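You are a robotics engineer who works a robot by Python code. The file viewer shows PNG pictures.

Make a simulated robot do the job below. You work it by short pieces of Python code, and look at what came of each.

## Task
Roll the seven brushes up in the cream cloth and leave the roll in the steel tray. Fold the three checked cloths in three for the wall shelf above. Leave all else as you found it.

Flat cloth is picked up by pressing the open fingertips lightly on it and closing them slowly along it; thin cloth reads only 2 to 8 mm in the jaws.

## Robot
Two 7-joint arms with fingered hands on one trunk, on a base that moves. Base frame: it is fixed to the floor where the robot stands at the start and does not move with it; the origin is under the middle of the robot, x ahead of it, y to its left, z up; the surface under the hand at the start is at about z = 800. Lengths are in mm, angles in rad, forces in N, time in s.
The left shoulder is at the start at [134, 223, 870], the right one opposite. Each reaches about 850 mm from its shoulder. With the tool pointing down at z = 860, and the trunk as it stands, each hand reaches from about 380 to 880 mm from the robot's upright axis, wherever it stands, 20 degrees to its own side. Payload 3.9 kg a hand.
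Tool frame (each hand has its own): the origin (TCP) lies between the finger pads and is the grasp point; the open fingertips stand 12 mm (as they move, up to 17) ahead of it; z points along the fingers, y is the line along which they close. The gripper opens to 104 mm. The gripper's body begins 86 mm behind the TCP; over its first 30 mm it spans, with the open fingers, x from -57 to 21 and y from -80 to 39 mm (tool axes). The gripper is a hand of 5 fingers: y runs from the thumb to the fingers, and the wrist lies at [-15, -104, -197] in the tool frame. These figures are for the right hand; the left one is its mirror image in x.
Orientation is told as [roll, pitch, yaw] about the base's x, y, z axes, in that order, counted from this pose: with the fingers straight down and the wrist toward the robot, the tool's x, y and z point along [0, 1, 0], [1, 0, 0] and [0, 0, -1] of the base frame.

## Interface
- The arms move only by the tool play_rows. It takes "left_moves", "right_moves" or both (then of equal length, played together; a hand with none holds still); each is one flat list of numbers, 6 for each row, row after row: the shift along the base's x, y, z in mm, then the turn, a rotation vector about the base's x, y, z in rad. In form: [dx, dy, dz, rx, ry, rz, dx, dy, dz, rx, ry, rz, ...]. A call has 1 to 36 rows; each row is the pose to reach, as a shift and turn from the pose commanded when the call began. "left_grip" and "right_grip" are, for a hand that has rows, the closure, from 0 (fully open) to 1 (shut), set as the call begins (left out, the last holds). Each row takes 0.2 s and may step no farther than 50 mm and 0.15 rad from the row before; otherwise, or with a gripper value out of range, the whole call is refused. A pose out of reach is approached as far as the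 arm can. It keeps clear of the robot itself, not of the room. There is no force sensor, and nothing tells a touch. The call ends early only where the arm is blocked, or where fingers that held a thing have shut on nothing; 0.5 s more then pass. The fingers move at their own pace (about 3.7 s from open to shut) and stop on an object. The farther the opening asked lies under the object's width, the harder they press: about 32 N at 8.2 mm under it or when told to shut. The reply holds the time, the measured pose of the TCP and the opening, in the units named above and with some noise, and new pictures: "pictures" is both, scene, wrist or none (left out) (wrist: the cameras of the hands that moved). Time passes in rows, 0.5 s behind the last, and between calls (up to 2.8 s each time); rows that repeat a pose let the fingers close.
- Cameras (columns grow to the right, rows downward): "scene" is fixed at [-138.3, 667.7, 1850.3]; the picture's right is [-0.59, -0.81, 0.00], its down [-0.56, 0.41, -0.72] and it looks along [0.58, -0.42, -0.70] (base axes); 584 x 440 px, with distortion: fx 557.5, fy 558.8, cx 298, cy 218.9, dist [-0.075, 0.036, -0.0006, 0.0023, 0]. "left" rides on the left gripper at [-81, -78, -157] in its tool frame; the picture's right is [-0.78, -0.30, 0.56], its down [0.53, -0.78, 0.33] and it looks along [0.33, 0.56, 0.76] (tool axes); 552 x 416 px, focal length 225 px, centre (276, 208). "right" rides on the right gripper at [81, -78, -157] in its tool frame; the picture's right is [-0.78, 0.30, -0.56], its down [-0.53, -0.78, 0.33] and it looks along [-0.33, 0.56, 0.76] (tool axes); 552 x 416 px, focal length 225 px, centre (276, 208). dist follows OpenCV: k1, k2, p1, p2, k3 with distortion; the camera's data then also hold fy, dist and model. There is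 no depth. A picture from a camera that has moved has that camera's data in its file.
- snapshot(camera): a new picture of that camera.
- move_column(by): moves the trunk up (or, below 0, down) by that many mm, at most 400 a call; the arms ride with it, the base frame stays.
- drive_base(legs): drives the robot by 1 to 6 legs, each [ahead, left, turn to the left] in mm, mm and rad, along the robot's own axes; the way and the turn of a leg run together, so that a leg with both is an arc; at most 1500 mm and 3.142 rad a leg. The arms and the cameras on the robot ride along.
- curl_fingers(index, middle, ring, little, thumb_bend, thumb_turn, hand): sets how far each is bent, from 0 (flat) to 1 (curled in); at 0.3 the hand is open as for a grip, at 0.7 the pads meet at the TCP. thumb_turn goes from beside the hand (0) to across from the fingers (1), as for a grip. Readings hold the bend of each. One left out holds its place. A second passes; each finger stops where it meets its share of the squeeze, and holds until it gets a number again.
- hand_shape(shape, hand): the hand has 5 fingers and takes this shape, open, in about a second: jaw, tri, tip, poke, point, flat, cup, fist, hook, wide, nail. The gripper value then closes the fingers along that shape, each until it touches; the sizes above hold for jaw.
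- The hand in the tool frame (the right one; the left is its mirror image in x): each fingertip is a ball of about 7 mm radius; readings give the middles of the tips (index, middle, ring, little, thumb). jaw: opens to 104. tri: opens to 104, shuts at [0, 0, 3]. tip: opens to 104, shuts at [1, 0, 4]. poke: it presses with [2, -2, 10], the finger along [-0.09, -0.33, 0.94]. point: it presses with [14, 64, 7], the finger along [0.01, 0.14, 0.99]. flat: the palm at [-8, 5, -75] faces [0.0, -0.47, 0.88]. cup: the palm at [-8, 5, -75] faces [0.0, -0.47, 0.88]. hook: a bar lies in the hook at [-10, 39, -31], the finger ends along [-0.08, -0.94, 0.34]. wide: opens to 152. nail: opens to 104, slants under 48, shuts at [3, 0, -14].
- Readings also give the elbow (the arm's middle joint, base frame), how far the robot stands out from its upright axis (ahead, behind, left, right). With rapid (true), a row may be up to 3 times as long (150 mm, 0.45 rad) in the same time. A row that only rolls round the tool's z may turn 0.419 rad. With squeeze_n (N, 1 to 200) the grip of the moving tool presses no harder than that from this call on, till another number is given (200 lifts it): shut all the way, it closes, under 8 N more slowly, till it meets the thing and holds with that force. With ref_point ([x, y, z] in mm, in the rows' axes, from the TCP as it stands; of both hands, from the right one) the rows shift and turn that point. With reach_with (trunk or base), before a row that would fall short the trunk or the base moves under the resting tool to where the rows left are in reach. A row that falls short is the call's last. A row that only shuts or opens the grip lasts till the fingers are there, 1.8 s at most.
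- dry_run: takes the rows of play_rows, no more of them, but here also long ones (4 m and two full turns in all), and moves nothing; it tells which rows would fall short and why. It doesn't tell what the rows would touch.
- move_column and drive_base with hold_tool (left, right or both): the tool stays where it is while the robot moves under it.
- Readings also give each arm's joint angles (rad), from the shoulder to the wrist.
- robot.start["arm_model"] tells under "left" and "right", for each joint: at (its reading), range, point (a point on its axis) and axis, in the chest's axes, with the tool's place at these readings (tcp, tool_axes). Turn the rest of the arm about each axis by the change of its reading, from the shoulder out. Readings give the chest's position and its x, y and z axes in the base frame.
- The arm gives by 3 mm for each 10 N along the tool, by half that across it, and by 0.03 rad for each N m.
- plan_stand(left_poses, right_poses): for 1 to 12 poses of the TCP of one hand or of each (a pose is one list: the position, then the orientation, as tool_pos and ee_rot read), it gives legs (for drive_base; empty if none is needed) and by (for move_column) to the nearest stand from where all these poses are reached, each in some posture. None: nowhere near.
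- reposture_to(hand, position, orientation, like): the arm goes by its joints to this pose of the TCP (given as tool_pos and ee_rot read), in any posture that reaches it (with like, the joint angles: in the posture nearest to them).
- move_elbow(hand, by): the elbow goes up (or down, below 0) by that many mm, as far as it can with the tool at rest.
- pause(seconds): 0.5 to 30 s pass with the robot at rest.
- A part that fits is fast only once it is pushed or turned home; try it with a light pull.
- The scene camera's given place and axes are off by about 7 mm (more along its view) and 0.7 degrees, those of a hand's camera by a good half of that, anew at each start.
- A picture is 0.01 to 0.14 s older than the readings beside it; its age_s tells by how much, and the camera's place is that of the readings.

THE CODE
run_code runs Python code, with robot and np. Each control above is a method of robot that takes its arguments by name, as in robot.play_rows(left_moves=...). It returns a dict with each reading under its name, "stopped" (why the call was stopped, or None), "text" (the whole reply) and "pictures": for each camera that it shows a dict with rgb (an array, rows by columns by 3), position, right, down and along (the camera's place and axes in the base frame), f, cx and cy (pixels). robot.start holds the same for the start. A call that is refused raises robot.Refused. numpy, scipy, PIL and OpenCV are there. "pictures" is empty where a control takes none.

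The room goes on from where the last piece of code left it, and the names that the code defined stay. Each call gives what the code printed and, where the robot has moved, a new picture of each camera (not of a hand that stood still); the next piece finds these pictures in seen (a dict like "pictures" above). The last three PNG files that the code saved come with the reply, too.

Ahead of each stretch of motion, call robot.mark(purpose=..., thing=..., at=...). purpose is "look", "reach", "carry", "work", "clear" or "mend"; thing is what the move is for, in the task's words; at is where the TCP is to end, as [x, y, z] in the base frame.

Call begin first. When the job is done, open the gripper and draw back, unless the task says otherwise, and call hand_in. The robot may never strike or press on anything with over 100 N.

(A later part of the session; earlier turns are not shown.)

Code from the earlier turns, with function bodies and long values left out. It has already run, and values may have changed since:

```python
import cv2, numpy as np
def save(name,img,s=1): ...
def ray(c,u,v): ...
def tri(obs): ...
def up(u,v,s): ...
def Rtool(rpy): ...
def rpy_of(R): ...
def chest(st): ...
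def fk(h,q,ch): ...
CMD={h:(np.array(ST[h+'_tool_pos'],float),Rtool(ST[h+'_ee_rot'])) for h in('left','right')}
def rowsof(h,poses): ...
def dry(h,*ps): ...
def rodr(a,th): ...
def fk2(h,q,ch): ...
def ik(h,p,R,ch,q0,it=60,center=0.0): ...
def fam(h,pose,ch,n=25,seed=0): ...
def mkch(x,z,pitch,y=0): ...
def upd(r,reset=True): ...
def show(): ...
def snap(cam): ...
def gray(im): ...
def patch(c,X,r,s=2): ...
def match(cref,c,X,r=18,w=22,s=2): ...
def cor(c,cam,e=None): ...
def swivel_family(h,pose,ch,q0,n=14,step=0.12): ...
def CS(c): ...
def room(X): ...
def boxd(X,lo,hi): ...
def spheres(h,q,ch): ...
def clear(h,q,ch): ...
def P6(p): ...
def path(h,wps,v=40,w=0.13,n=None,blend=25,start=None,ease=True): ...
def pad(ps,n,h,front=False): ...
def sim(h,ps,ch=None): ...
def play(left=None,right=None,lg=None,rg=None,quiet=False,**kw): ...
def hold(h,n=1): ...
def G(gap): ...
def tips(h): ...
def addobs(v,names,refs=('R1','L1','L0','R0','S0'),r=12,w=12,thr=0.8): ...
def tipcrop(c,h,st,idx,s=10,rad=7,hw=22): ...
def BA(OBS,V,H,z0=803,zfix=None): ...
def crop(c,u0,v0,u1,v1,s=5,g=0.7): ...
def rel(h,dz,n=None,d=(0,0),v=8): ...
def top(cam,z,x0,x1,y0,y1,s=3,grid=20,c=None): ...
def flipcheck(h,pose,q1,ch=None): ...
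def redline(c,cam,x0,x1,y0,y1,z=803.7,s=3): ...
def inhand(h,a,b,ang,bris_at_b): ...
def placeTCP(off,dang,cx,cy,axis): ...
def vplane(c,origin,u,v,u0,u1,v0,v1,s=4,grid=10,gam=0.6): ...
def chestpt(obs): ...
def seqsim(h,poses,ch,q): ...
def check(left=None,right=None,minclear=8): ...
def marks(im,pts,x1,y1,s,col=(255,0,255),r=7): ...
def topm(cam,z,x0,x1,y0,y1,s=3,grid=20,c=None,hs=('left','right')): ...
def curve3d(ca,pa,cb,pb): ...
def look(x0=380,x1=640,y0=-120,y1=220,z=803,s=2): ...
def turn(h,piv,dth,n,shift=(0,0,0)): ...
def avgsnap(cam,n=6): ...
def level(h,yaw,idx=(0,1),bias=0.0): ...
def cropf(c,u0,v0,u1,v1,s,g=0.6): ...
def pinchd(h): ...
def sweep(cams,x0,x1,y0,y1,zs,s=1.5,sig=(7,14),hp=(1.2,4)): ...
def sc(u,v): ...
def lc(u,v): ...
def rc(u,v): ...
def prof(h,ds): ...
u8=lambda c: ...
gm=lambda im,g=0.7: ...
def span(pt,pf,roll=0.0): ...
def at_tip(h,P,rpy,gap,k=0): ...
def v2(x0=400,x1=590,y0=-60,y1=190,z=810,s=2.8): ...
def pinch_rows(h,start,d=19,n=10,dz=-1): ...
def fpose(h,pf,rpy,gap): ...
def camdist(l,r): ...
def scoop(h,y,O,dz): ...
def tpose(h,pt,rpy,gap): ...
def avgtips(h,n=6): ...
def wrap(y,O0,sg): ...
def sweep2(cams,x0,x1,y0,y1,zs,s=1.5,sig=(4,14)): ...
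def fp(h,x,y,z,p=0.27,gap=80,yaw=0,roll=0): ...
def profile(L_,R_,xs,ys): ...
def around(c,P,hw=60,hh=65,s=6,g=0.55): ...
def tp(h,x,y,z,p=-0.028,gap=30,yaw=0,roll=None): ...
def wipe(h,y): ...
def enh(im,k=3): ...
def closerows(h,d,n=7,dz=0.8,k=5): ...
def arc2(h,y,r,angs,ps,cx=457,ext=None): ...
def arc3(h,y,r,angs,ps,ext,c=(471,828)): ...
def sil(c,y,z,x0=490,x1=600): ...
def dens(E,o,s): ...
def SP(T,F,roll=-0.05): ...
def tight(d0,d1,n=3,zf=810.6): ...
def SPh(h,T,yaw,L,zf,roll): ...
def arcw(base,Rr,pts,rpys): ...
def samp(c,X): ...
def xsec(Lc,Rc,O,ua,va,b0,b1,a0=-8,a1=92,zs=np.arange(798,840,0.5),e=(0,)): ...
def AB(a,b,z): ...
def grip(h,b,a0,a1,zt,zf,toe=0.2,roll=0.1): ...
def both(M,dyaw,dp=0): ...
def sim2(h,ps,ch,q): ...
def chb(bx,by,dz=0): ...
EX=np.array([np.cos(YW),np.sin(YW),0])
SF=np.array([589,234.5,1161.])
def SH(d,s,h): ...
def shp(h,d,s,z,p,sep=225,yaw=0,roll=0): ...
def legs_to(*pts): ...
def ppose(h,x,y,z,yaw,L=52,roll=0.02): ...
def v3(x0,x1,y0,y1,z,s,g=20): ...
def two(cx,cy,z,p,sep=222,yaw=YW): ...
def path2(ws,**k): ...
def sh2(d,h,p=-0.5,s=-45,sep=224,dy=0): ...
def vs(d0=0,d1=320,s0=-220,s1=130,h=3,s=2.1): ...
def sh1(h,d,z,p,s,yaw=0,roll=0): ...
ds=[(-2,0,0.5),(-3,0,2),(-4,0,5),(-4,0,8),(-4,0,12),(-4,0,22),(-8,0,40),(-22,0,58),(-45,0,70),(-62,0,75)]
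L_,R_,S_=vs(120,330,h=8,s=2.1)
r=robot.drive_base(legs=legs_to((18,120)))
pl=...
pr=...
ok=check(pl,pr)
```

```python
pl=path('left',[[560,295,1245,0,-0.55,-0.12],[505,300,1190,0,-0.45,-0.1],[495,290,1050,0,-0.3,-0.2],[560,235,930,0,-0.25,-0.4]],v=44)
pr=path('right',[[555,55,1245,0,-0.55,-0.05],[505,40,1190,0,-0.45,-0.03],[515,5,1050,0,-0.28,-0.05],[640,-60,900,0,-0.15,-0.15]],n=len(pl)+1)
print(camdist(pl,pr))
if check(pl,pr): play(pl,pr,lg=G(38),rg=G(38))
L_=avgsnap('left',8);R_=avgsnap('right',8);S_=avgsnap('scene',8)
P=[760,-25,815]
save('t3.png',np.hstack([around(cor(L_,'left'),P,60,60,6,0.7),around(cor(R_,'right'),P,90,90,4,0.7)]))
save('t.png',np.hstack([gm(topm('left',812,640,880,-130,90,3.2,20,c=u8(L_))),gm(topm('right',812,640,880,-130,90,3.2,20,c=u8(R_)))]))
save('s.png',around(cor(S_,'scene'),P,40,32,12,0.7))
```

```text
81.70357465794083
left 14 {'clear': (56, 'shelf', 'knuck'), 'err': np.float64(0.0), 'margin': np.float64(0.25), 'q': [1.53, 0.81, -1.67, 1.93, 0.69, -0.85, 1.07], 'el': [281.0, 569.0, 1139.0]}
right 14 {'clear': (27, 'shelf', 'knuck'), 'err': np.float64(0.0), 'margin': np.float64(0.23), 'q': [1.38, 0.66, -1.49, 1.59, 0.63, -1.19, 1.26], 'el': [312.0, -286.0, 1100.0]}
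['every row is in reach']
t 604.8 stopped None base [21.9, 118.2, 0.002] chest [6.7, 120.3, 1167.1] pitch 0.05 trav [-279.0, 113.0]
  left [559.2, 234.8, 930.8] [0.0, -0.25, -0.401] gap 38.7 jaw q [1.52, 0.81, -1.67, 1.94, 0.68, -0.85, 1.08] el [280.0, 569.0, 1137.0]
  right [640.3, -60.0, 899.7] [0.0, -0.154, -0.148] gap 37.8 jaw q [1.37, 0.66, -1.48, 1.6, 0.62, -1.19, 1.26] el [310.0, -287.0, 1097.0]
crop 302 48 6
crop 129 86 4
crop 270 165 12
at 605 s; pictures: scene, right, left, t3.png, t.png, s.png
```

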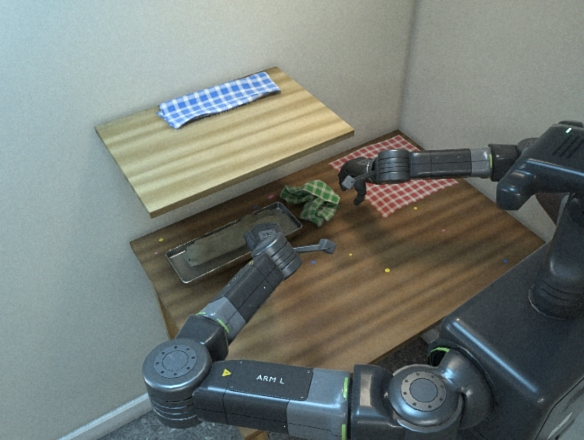

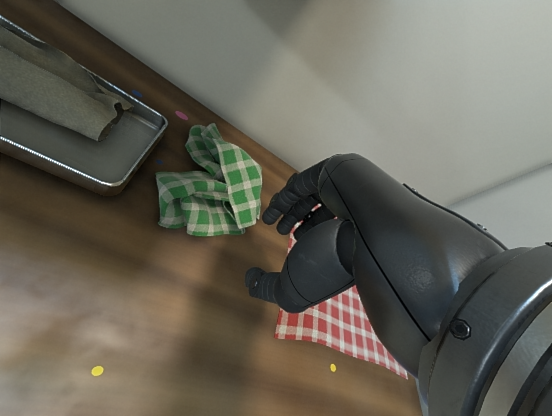

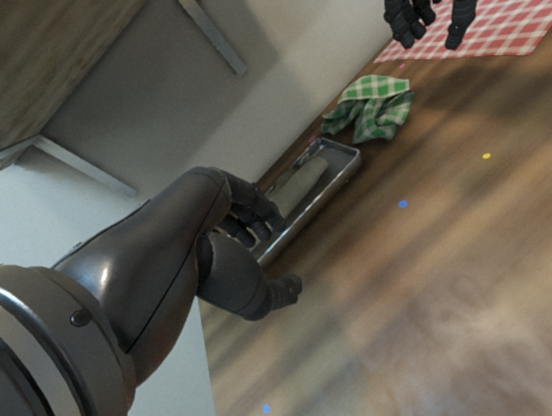

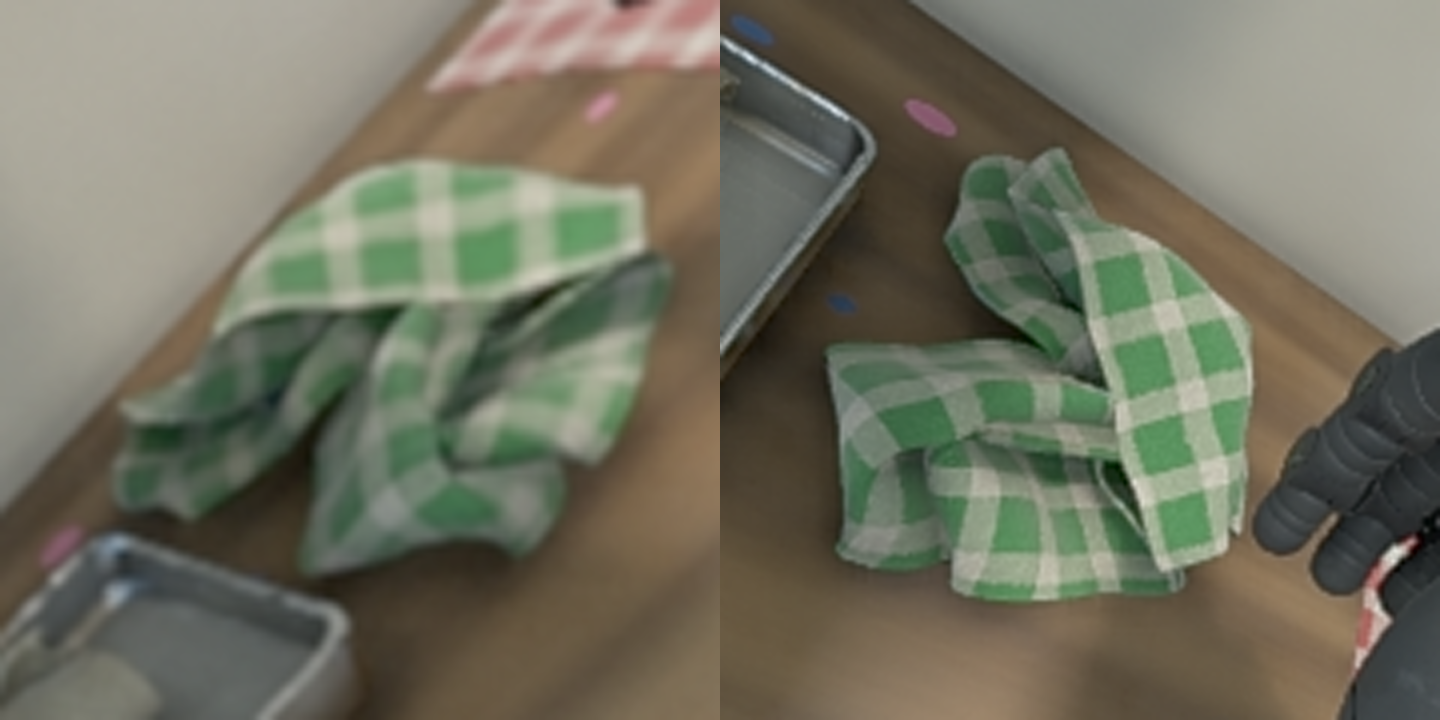

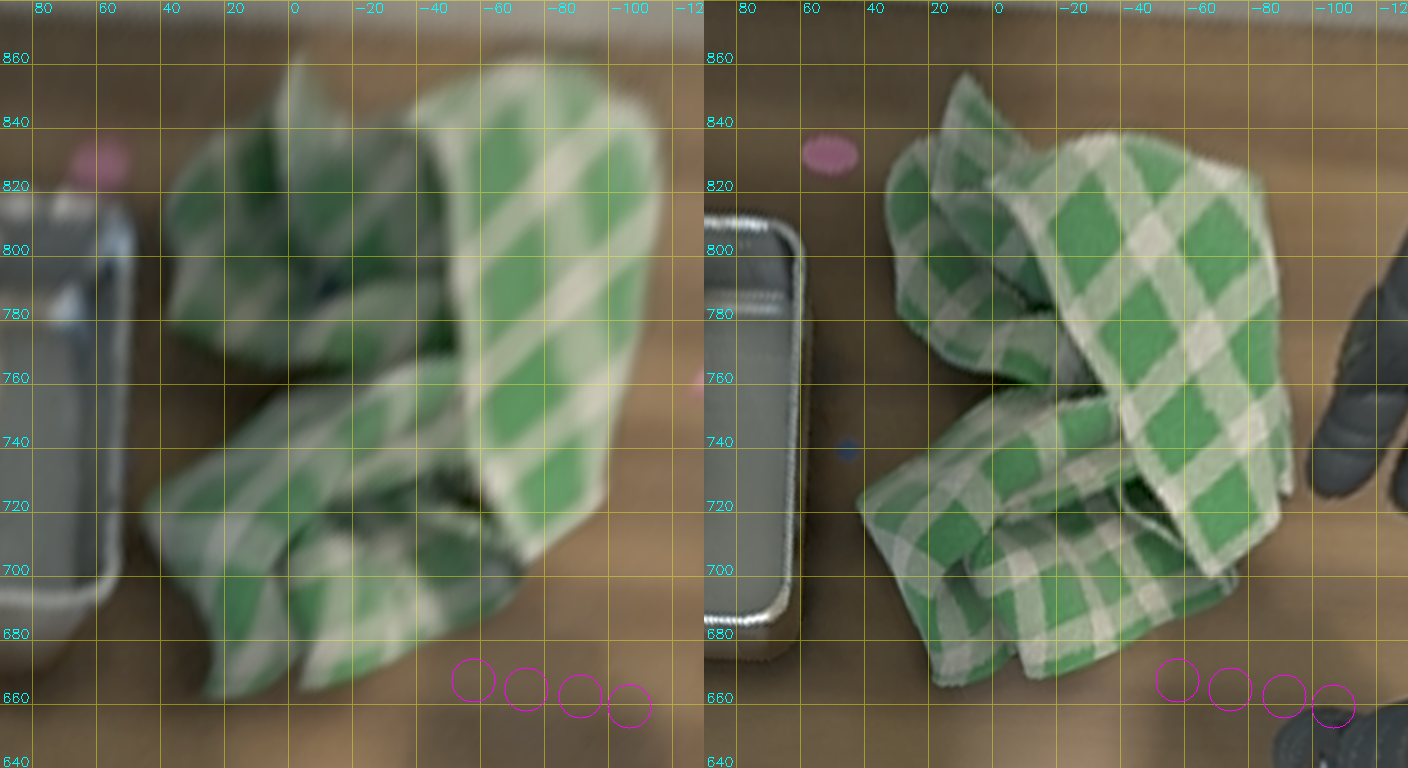

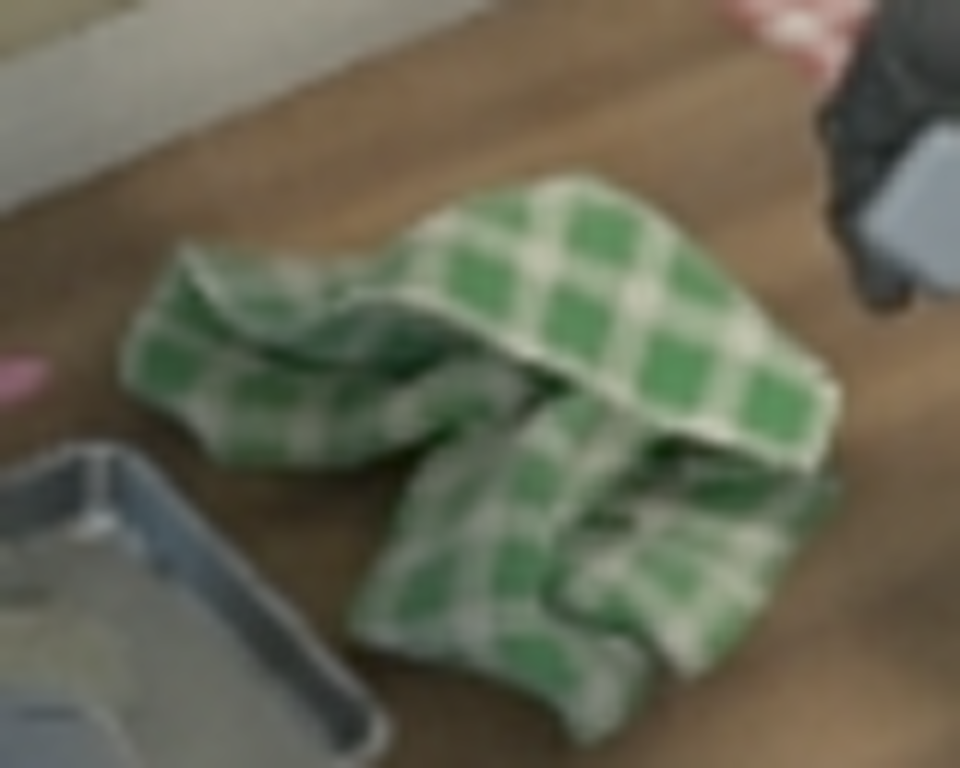

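```python
cl,cr,cs=cor(L_,'left'),cor(R_,'right'),cor(S_,'scene')
def pl_(u,v): return (cl,302+(u+0.5)/6-0.5,48+(v+0.5)/6-0.5)
def pr_(u,v): return (cr,129+(u-720+0.5)/4-0.5,86+(v+0.5)/4-0.5)
def ps_(u,v): return (cs,270+(u+0.5)/12-0.5,165+(v+0.5)/12-0.5)
for n,a in dict(A=[pl_(645,250),pr_(1165,572),ps_(815,470)],A2=[pl_(640,188),pr_(1228,548),ps_(838,385)],
   g1=[pl_(588,228),pr_(1187,517),ps_(778,405)],g2=[pl_(485,258),pr_(1160,437),ps_(678,368)],g3=[pl_(388,262),pr_(1140,352),ps_(578,320)],g4=[pl_(298,272),pr_(1120,283),ps_(482,272)],
   x1=[pl_(535,208),pr_(1212,472)],x2=[pl_(433,220),pr_(1193,395),ps_(642,298)],x3=[pl_(340,240),pr_(1170,315),ps_(545,258)],
   low=[pl_(672,268),pr_(1183,585),ps_(838,492)],n1=[pl_(595,462),pr_(955,592),ps_(690,675)],n2=[pl_(303,573),pr_(827,350),ps_(352,632)],far=[pl_(120,405),pr_(1060,148),ps_(185,245)]).items():
    p,e=tri(a);print(n,p.round(1),e)
save('t3.png',np.hstack([cropf(L_,365,65,425,125,12,0.6),cropf(R_,205,175,277,247,10,0.6)]))
```

```text
A [694.8 -66.2 819.4] [[0.4, 0.1], [-0.2, -0.0], [-0.0, -0.2]]
A2 [710.  -84.9 822.9] [[-0.1, -0.1], [0.2, 0.4], [-0.1, 0.1]]
g1 [711.  -67.2 826.3] [[0.1, -0.2], [0.1, 0.8], [-0.4, -0.1]]
g2 [727.9 -50.1 833.8] [[0.1, -0.9], [0.2, 1.5], [-0.8, 0.1]]
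g3 [740.2 -31.6 849.5] [[-0.2, -0.9], [-0.1, 1.6], [-0.6, 0.1]]
g4 [756.2 -17.7 858.1] [[0.3, -0.5], [0.7, -0.4], [-0.3, 0.5]]
x1 [729.9 -70.8 829.8] [[-0.1, 0.0], [0.0, 0.1]]
x2 [743.2 -52.9 843.2] [[0.7, -0.4], [-0.2, 0.1], [-0.4, -0.1]]
x3 [758.2 -35.8 853.2] [[0.7, -0.8], [-0.2, 0.6], [-0.6, 0.0]]
low [705.4 -82.7 797.5] [[0.0, 0.6], [-0.5, 1.0], [-0.1, -0.7]]
n1 [673.6 -13.5 801.9] [[1.1, -0.2], [-0.1, -0.6], [-0.3, 0.0]]
n2 [724.1  42.8 808.9] [[0.7, -0.4], [-0.4, 0.2], [-0.4, -0.1]]
far [832.5  10.6 829.1] [[0.3, -0.6], [-0.3, 0.3], [-0.3, 0.1]]
at 605 s; pictures: t3.png
```

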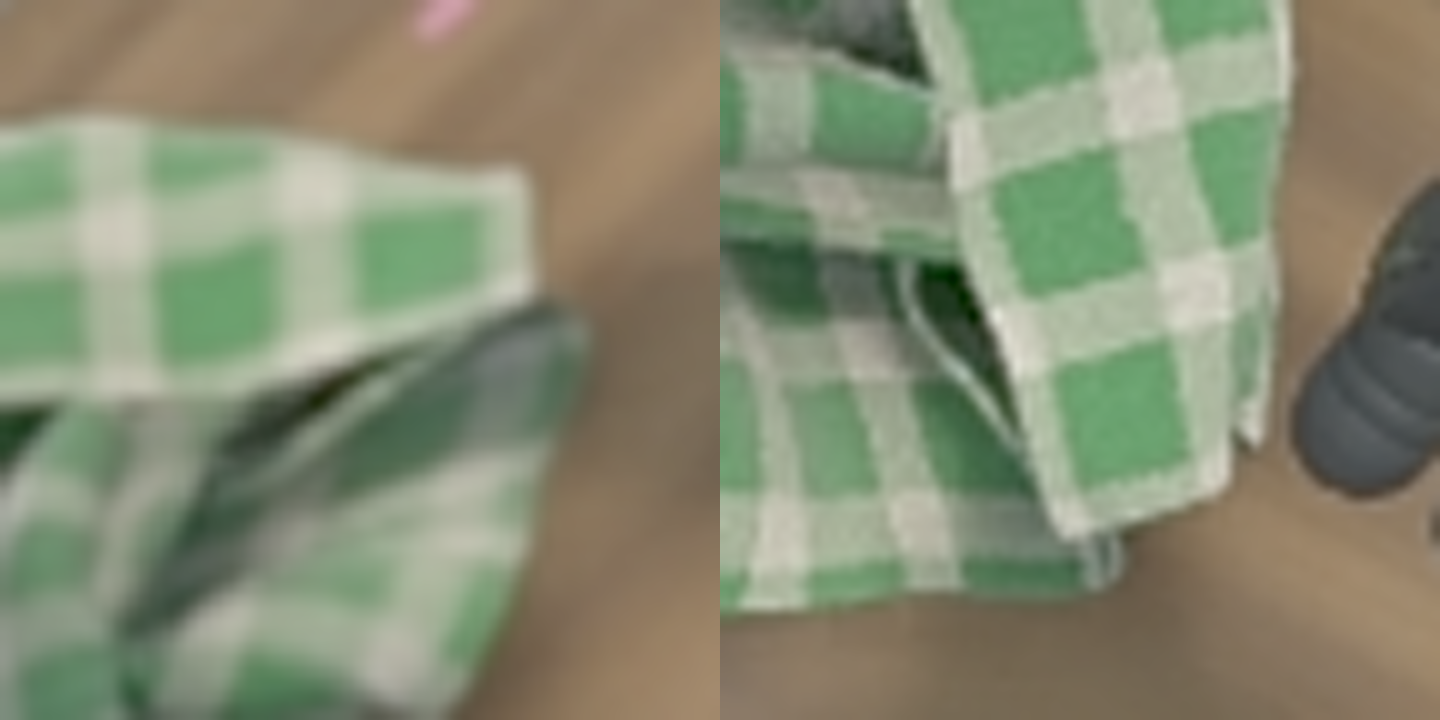

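```python
G0=ppose('right',716,-76,868,-0.9,L=70);G1=ppose('right',716,-76,817.5,-0.9,L=70)
pr=path('right',[G0,G1],v=[30,13])
robot.mark(purpose='reach',thing='green checked cloth',at=G1[0].round().tolist())
if check(None,pr): play(None,pr,rg=G(56))
L_=avgsnap('left',6);R_=avgsnap('right',6);S_=avgsnap('scene',6)
P=[715,-72,820]
save('t3.png',np.hstack([around(cor(L_,'left'),P,45,45,8,0.7),around(cor(R_,'right'),P,72,72,5,0.7)]))
print(tips('right').round(1))
```

```text
right 12 {'clear': (6, 'brk1h', 'wrist'), 'err': np.float64(0.3), 'margin': np.float64(0.53), 'q': [1.33, 0.13, -1.43, 0.61, 0.65, -1.31, 1.54], 'el': [362.0, -125.0, 1072.0]}
CLEARANCE
['every row is in reach']
crop 355 41 8
crop 174 144 5
[[ 667.4  -58.1  899.5]
 [ 664.5  -74.6  899.6]
 [ 662.3  -91.3  903.9]
 [ 659.3 -106.6  915.7]
 [ 614.5  -55.6  894. ]]
at 605 s; pictures: scene, t3.png
```

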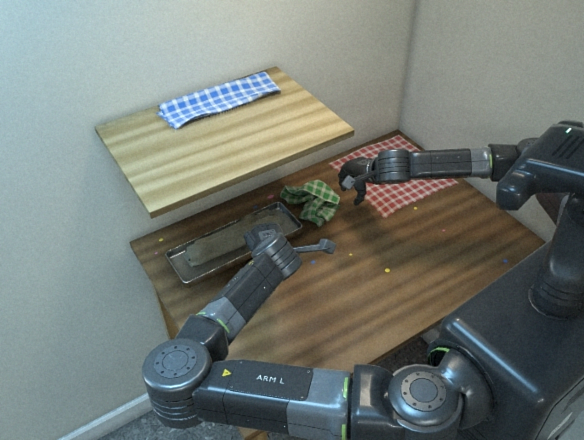

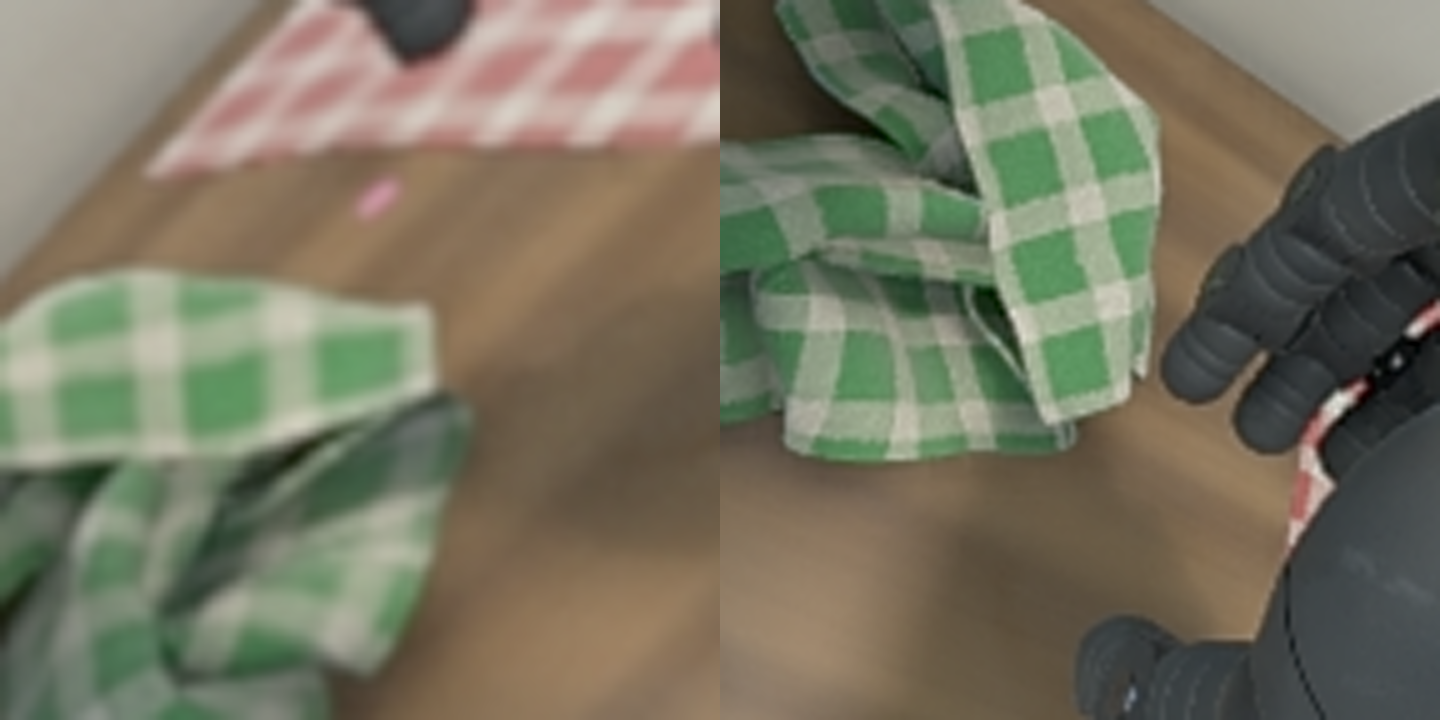

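```python
Ga=ppose('right',672,-72,862,-0.5,L=70);G0=ppose('right',713,-76,843,-0.88,L=70);G1=ppose('right',716,-76,817.5,-0.9,L=70)
pr=path('right',[Ga,G0,G1],v=[30,22,11])
if check(None,pr): play(None,pr,rg=G(56))
L_=avgsnap('left',6);R_=avgsnap('right',6);S_=avgsnap('scene',6)
P=[715,-72,820]
save('t3.png',np.hstack([around(cor(L_,'left'),P,45,45,8,0.7),around(cor(R_,'right'),P,72,72,5,0.7)]))
print(tips('right').round(1))
```

```text
right 10 {'clear': (31, 'shelf', 'wrist'), 'err': np.float64(0.3), 'margin': np.float64(0.54), 'q': [1.34, 0.13, -1.44, 0.61, 0.66, -1.31, 1.55], 'el': [362.0, -125.0, 1073.0]}
['every row is in reach']
t 608.0 stopped None base [21.9, 118.2, 0.002] chest [7.1, 121.0, 1167.9] pitch 0.05 trav [-279.0, 113.0]
  left [559.3, 235.3, 930.9] [-0.002, -0.25, -0.401] gap 38.7 jaw q [1.52, 0.81, -1.67, 1.94, 0.68, -0.85, 1.08] el [280.0, 570.0, 1138.0]
  right [715.6, -76.2, 819.9] [0.016, -0.019, -0.897] gap 54.1 jaw q [1.32, 0.14, -1.42, 0.62, 0.64, -1.3, 1.55] el [360.0, -125.0, 1071.0]
crop 355 41 8
crop 192 174 5
[[ 741.2  -99.8  816.9]
 [ 727.9 -110.4  816.4]
 [ 716.1 -120.1  821. ]
 [ 705.7 -132.3  832.3]
 [ 692.9  -47.6  816.4]]
at 608 s; pictures: scene, right, t3.png
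```

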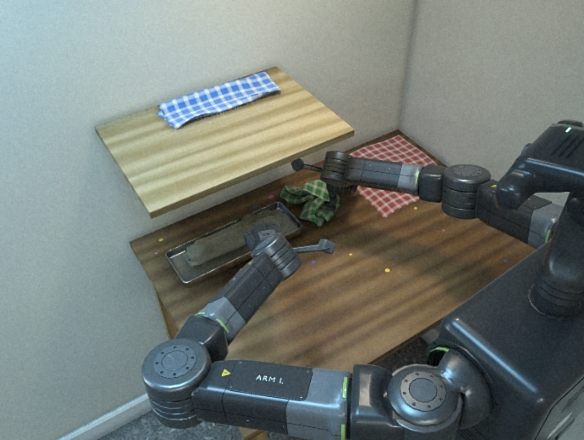

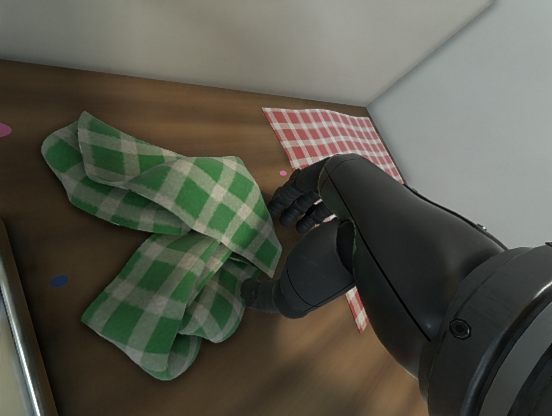

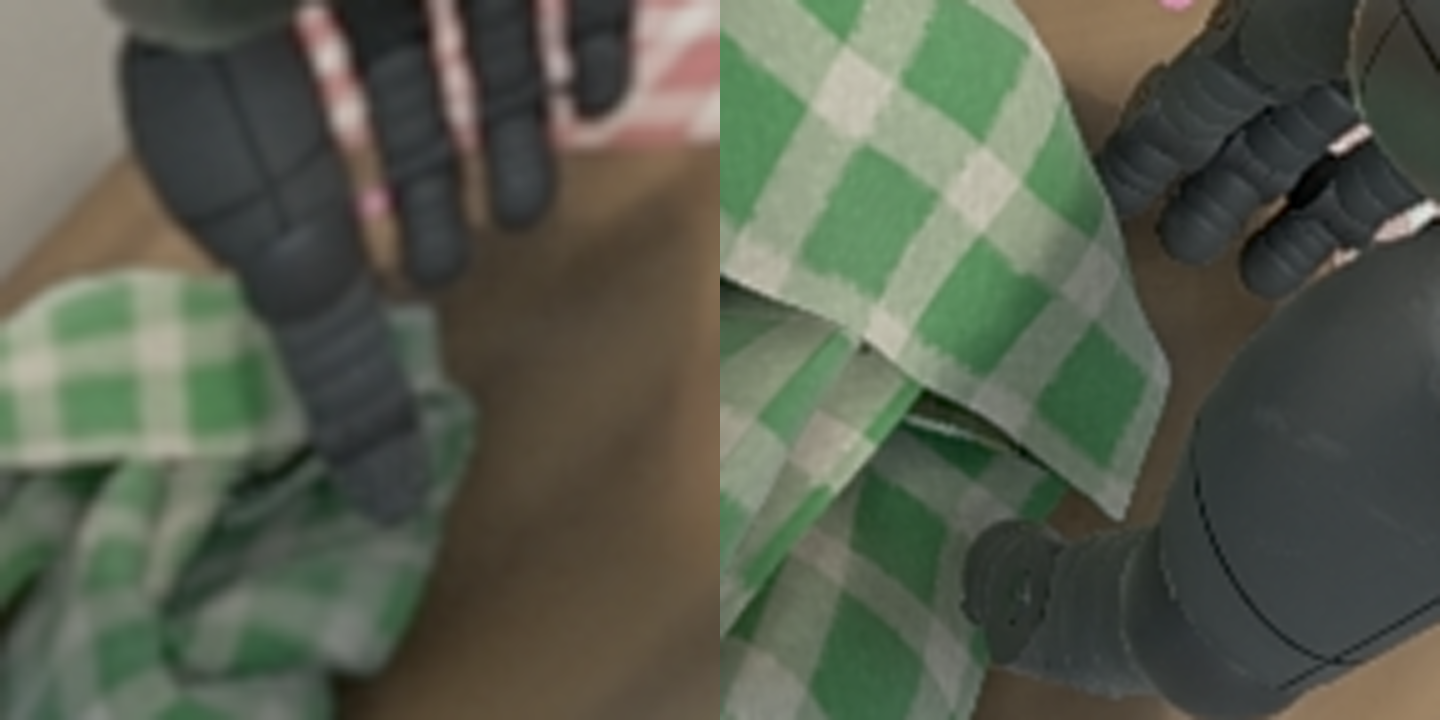

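```python
robot.mark(purpose='work',thing='green checked cloth',at=[712,-70,823])
play(None,rel('right',2.5,n=7,d=(-4,6))+[ (CMD['right'][0]+[-4,6,2.5],CMD['right'][1])]*4,rg=1,squeeze_n=13)
print(pinchd('right'))
R_=avgsnap('right',4);a=around(cor(R_,'right'),[712,-70,822],72,72,5,0.7)
pr=path('right',[(CMD['right'][0]+[-8,-4,22],CMD['right'][1]),[650,-70,875,0,-0.15,-0.75],[590,-50,930,0,-0.25,-0.55]],v=[10,24,30])
robot.mark(purpose='carry',thing='green checked cloth',at=[590,-50,930])
if check(None,pr): play(None,pr)
print(pinchd('right'))
L_=avgsnap('left',4);R_=avgsnap('right',4);S_=avgsnap('scene',4)
save('t3.png',np.hstack([a,around(cor(L_,'left'),[640,-40,860],72,72,5,0.7)]))
save('s.png',around(cor(S_,'scene'),[640,-40,860],70,55,7,0.7))
```

```text
t 610.7 stopped None base [21.9, 118.2, 0.002] chest [7.1, 121.0, 1167.9] pitch 0.05 trav [-279.0, 113.0]
  left [559.3, 235.3, 930.9] [-0.002, -0.25, -0.401] gap 38.7 jaw q [1.52, 0.81, -1.67, 1.94, 0.68, -0.85, 1.08] el [280.0, 570.0, 1138.0]
  right [711.9, -70.5, 822.9] [0.018, -0.019, -0.897] gap 0.0 jaw q [1.32, 0.15, -1.42, 0.66, 0.63, -1.33, 1.56] el [359.9, -129.0, 1071.0]
[13.4 10.5]
crop 194 172 5
right 10 {'clear': (32, 'shelf', 'wrist'), 'err': np.float64(0.3), 'margin': np.float64(0.3), 'q': [1.4, 0.57, -1.51, 1.78, 0.5, -1.71, 1.7], 'el': [329.0, -260.0, 1103.0]}
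['every row is in reach']
t 613.3 stopped None base [21.9, 118.2, 0.002] chest [6.5, 120.6, 1167.7] pitch 0.049 trav [-279.0, 113.0]
  left [559.3, 235.0, 930.8] [-0.002, -0.25, -0.401] gap 38.7 jaw q [1.52, 0.81, -1.68, 1.94, 0.68, -0.84, 1.08] el [280.0, 569.0, 1137.0]
  right [589.9, -50.6, 929.8] [0.002, -0.253, -0.55] gap 0.0 jaw q [1.42, 0.57, -1.53, 1.78, 0.5, -1.7, 1.72] el [328.0, -261.0, 1106.0]
[12.1 10.9]
crop 354 5 5
crop 273 152 7
at 614 s; pictures: scene, right, t3.png, s.png
```

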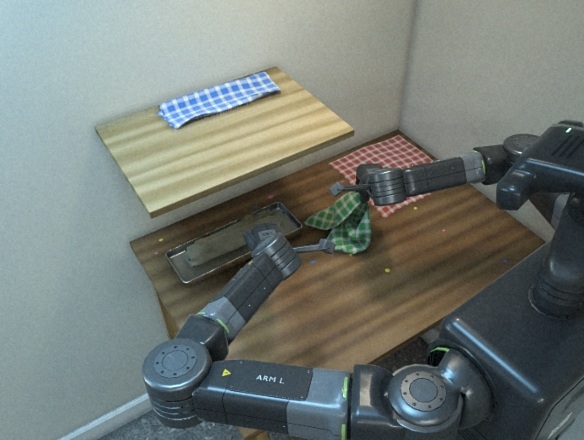

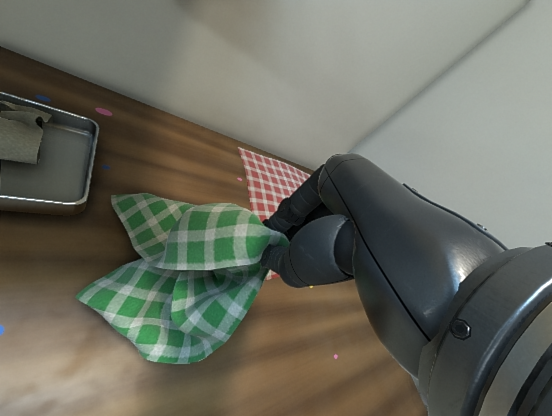

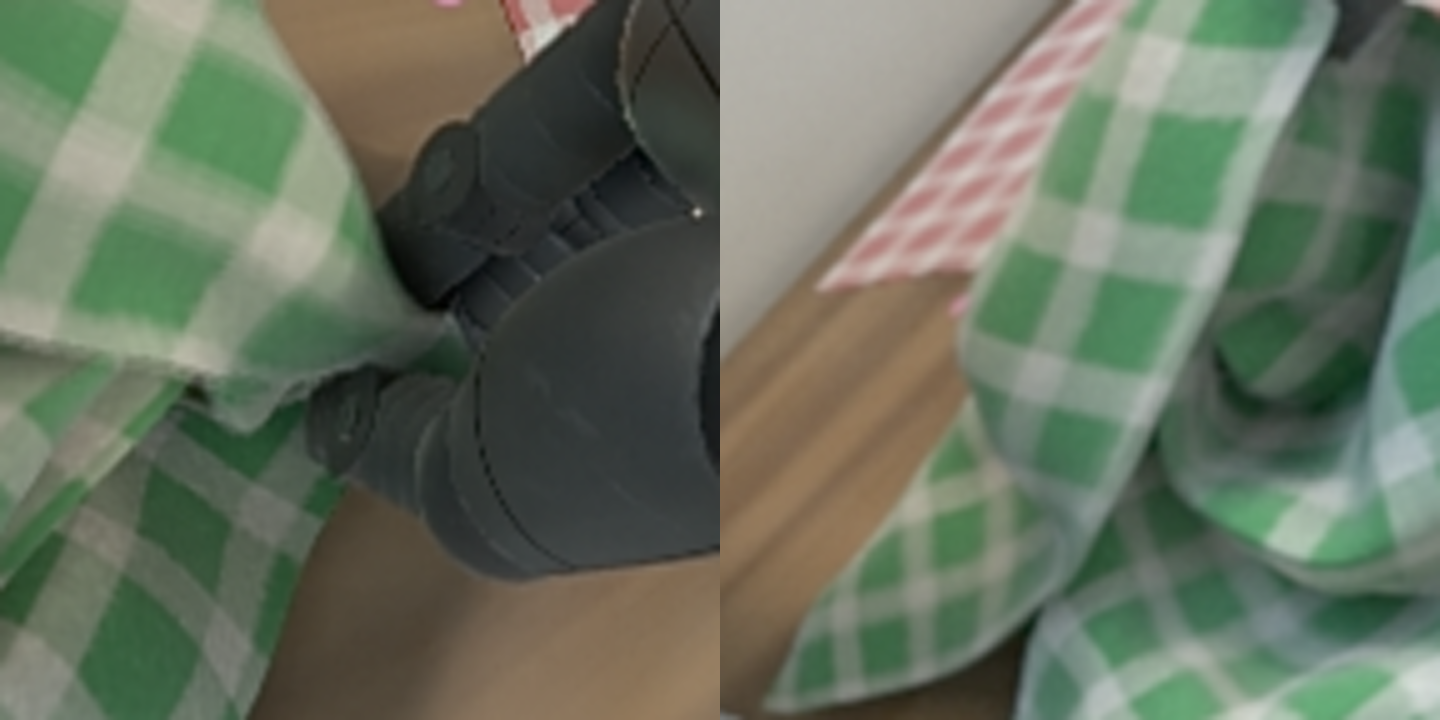

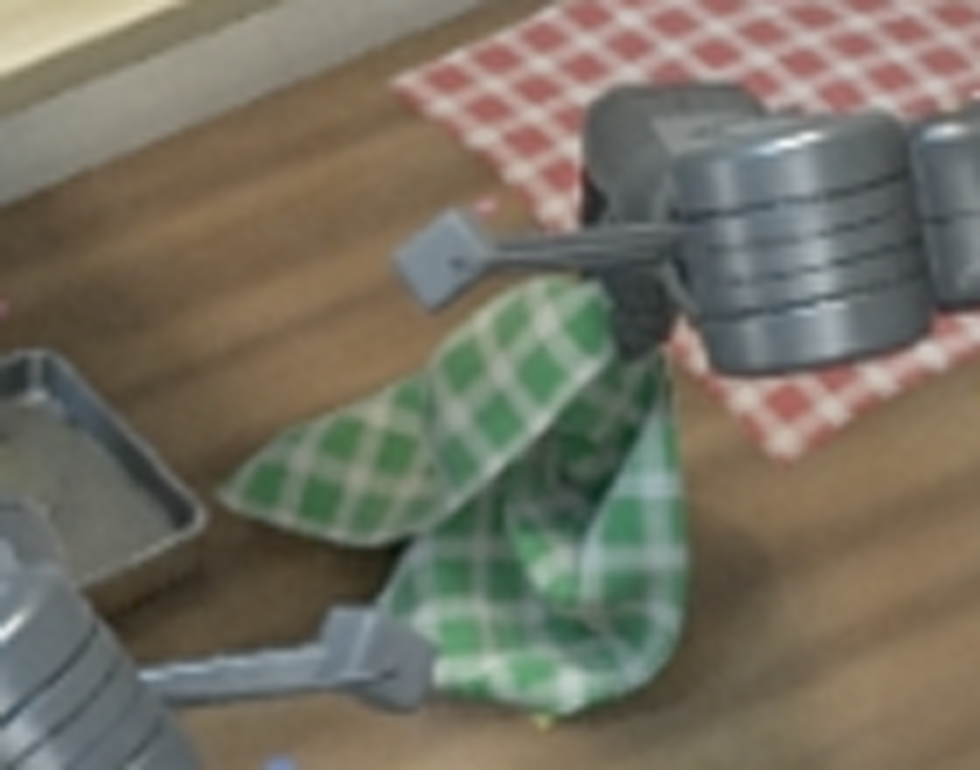

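```python
R_=avgsnap('right',8);L_=avgsnap('left',8)
save('t3.png',np.hstack([cropf(L_,350,0,510,160,4.6,0.7),cropf(R_,70,170,300,400,3.2,0.7)]))
save('t.png',cropf(R_,210,190,320,300,8,0.55))
```

```text
at 614 s; pictures: t3.png, t.png
```

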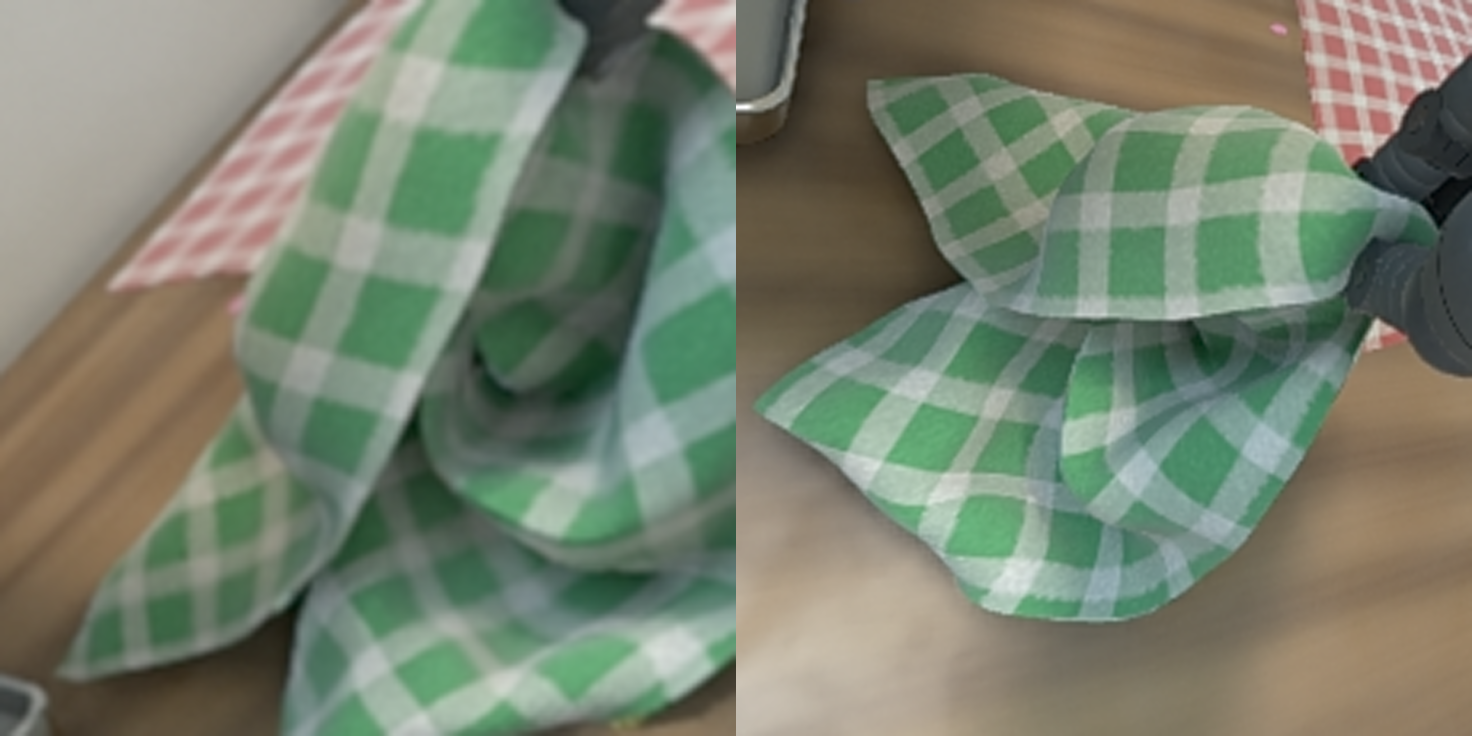

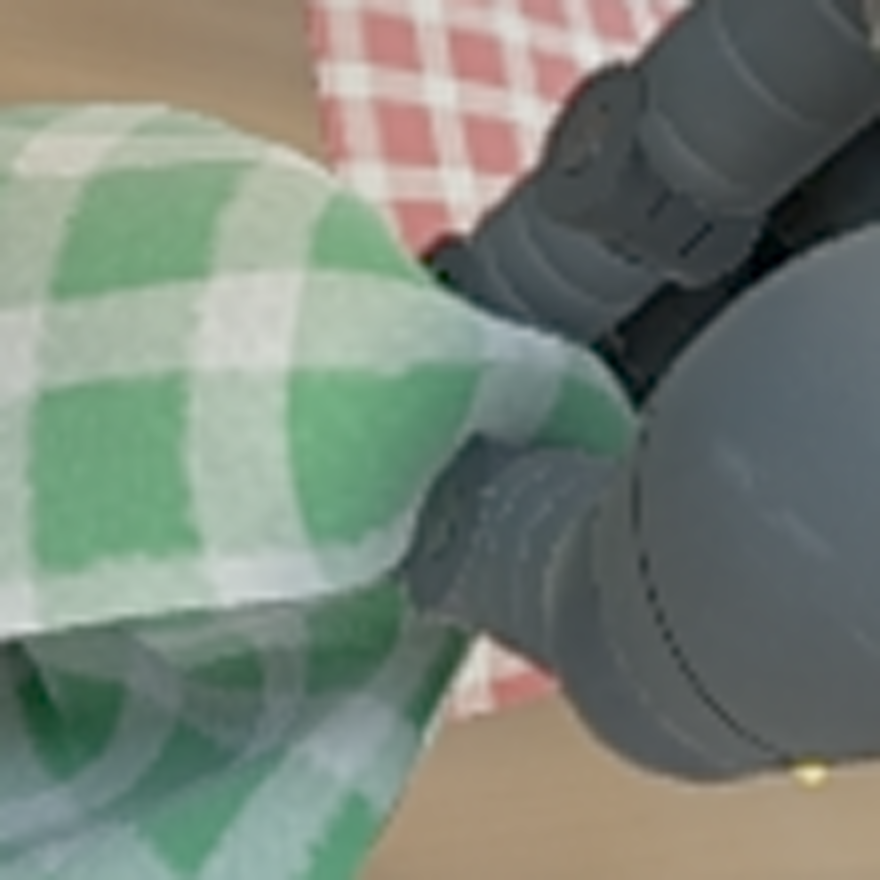

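```python
pr=path('right',[[530,-20,925,0,-0.2,-0.4],[470,-20,915,0,-0.15,-0.25]],v=24)
pl=path('left',[[580,215,915,0,-0.2,-0.55]],n=len(pr))
print(camdist(pl,pr))
robot.mark(purpose='carry',thing='green checked cloth',at=[470,-20,915])
if check(pl,pr): play(pl,pr)
L_,R_,S_=v3(420,720,-120,160,804,2.5)
save('t3.png',np.hstack([cropf(L_,302,0,552,250,2.9,0.7),cropf(R_,70,90,320,340,2.9,0.7)]))
save('s.png',around(cor(S_,'scene'),[540,0,840],70,55,7,0.7))
```

```text
109.96613657888857
left 7 {'clear': (74, 'shelf', 'wrist'), 'err': np.float64(0.3), 'margin': np.float64(0.59), 'q': [1.57, 0.73, -1.74, 1.76, 0.91, -0.69, 0.82], 'el': [300.0, 548.0, 1146.0]}
right 7 {'clear': (47, 'side', 'elbow'), 'err': np.float64(0.4), 'margin': np.float64(0.28), 'q': [1.37, 0.72, -1.55, 2.23, 0.55, -1.71, 1.71], 'el': [300.0, -302.0, 1099.0]}
['every row is in reach']
t 615.7 stopped None base [21.9, 118.2, 0.002] chest [6.1, 120.3, 1168.1] pitch 0.049 trav [-279.0, 113.0]
  left [579.3, 214.7, 915.9] [0.004, -0.199, -0.55] gap 38.7 jaw q [1.56, 0.73, -1.73, 1.77, 0.89, -0.7, 0.83] el [299.0, 548.0, 1144.0]
  right [470.2, -20.7, 914.8] [0.002, -0.154, -0.253] gap 0.0 jaw q [1.36, 0.72, -1.55, 2.23, 0.53, -1.7, 1.71] el [297.0, -303.0, 1097.0]
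crop 286 187 7
at 616 s; pictures: scene, right, left, t.png, t3.png, s.png
```

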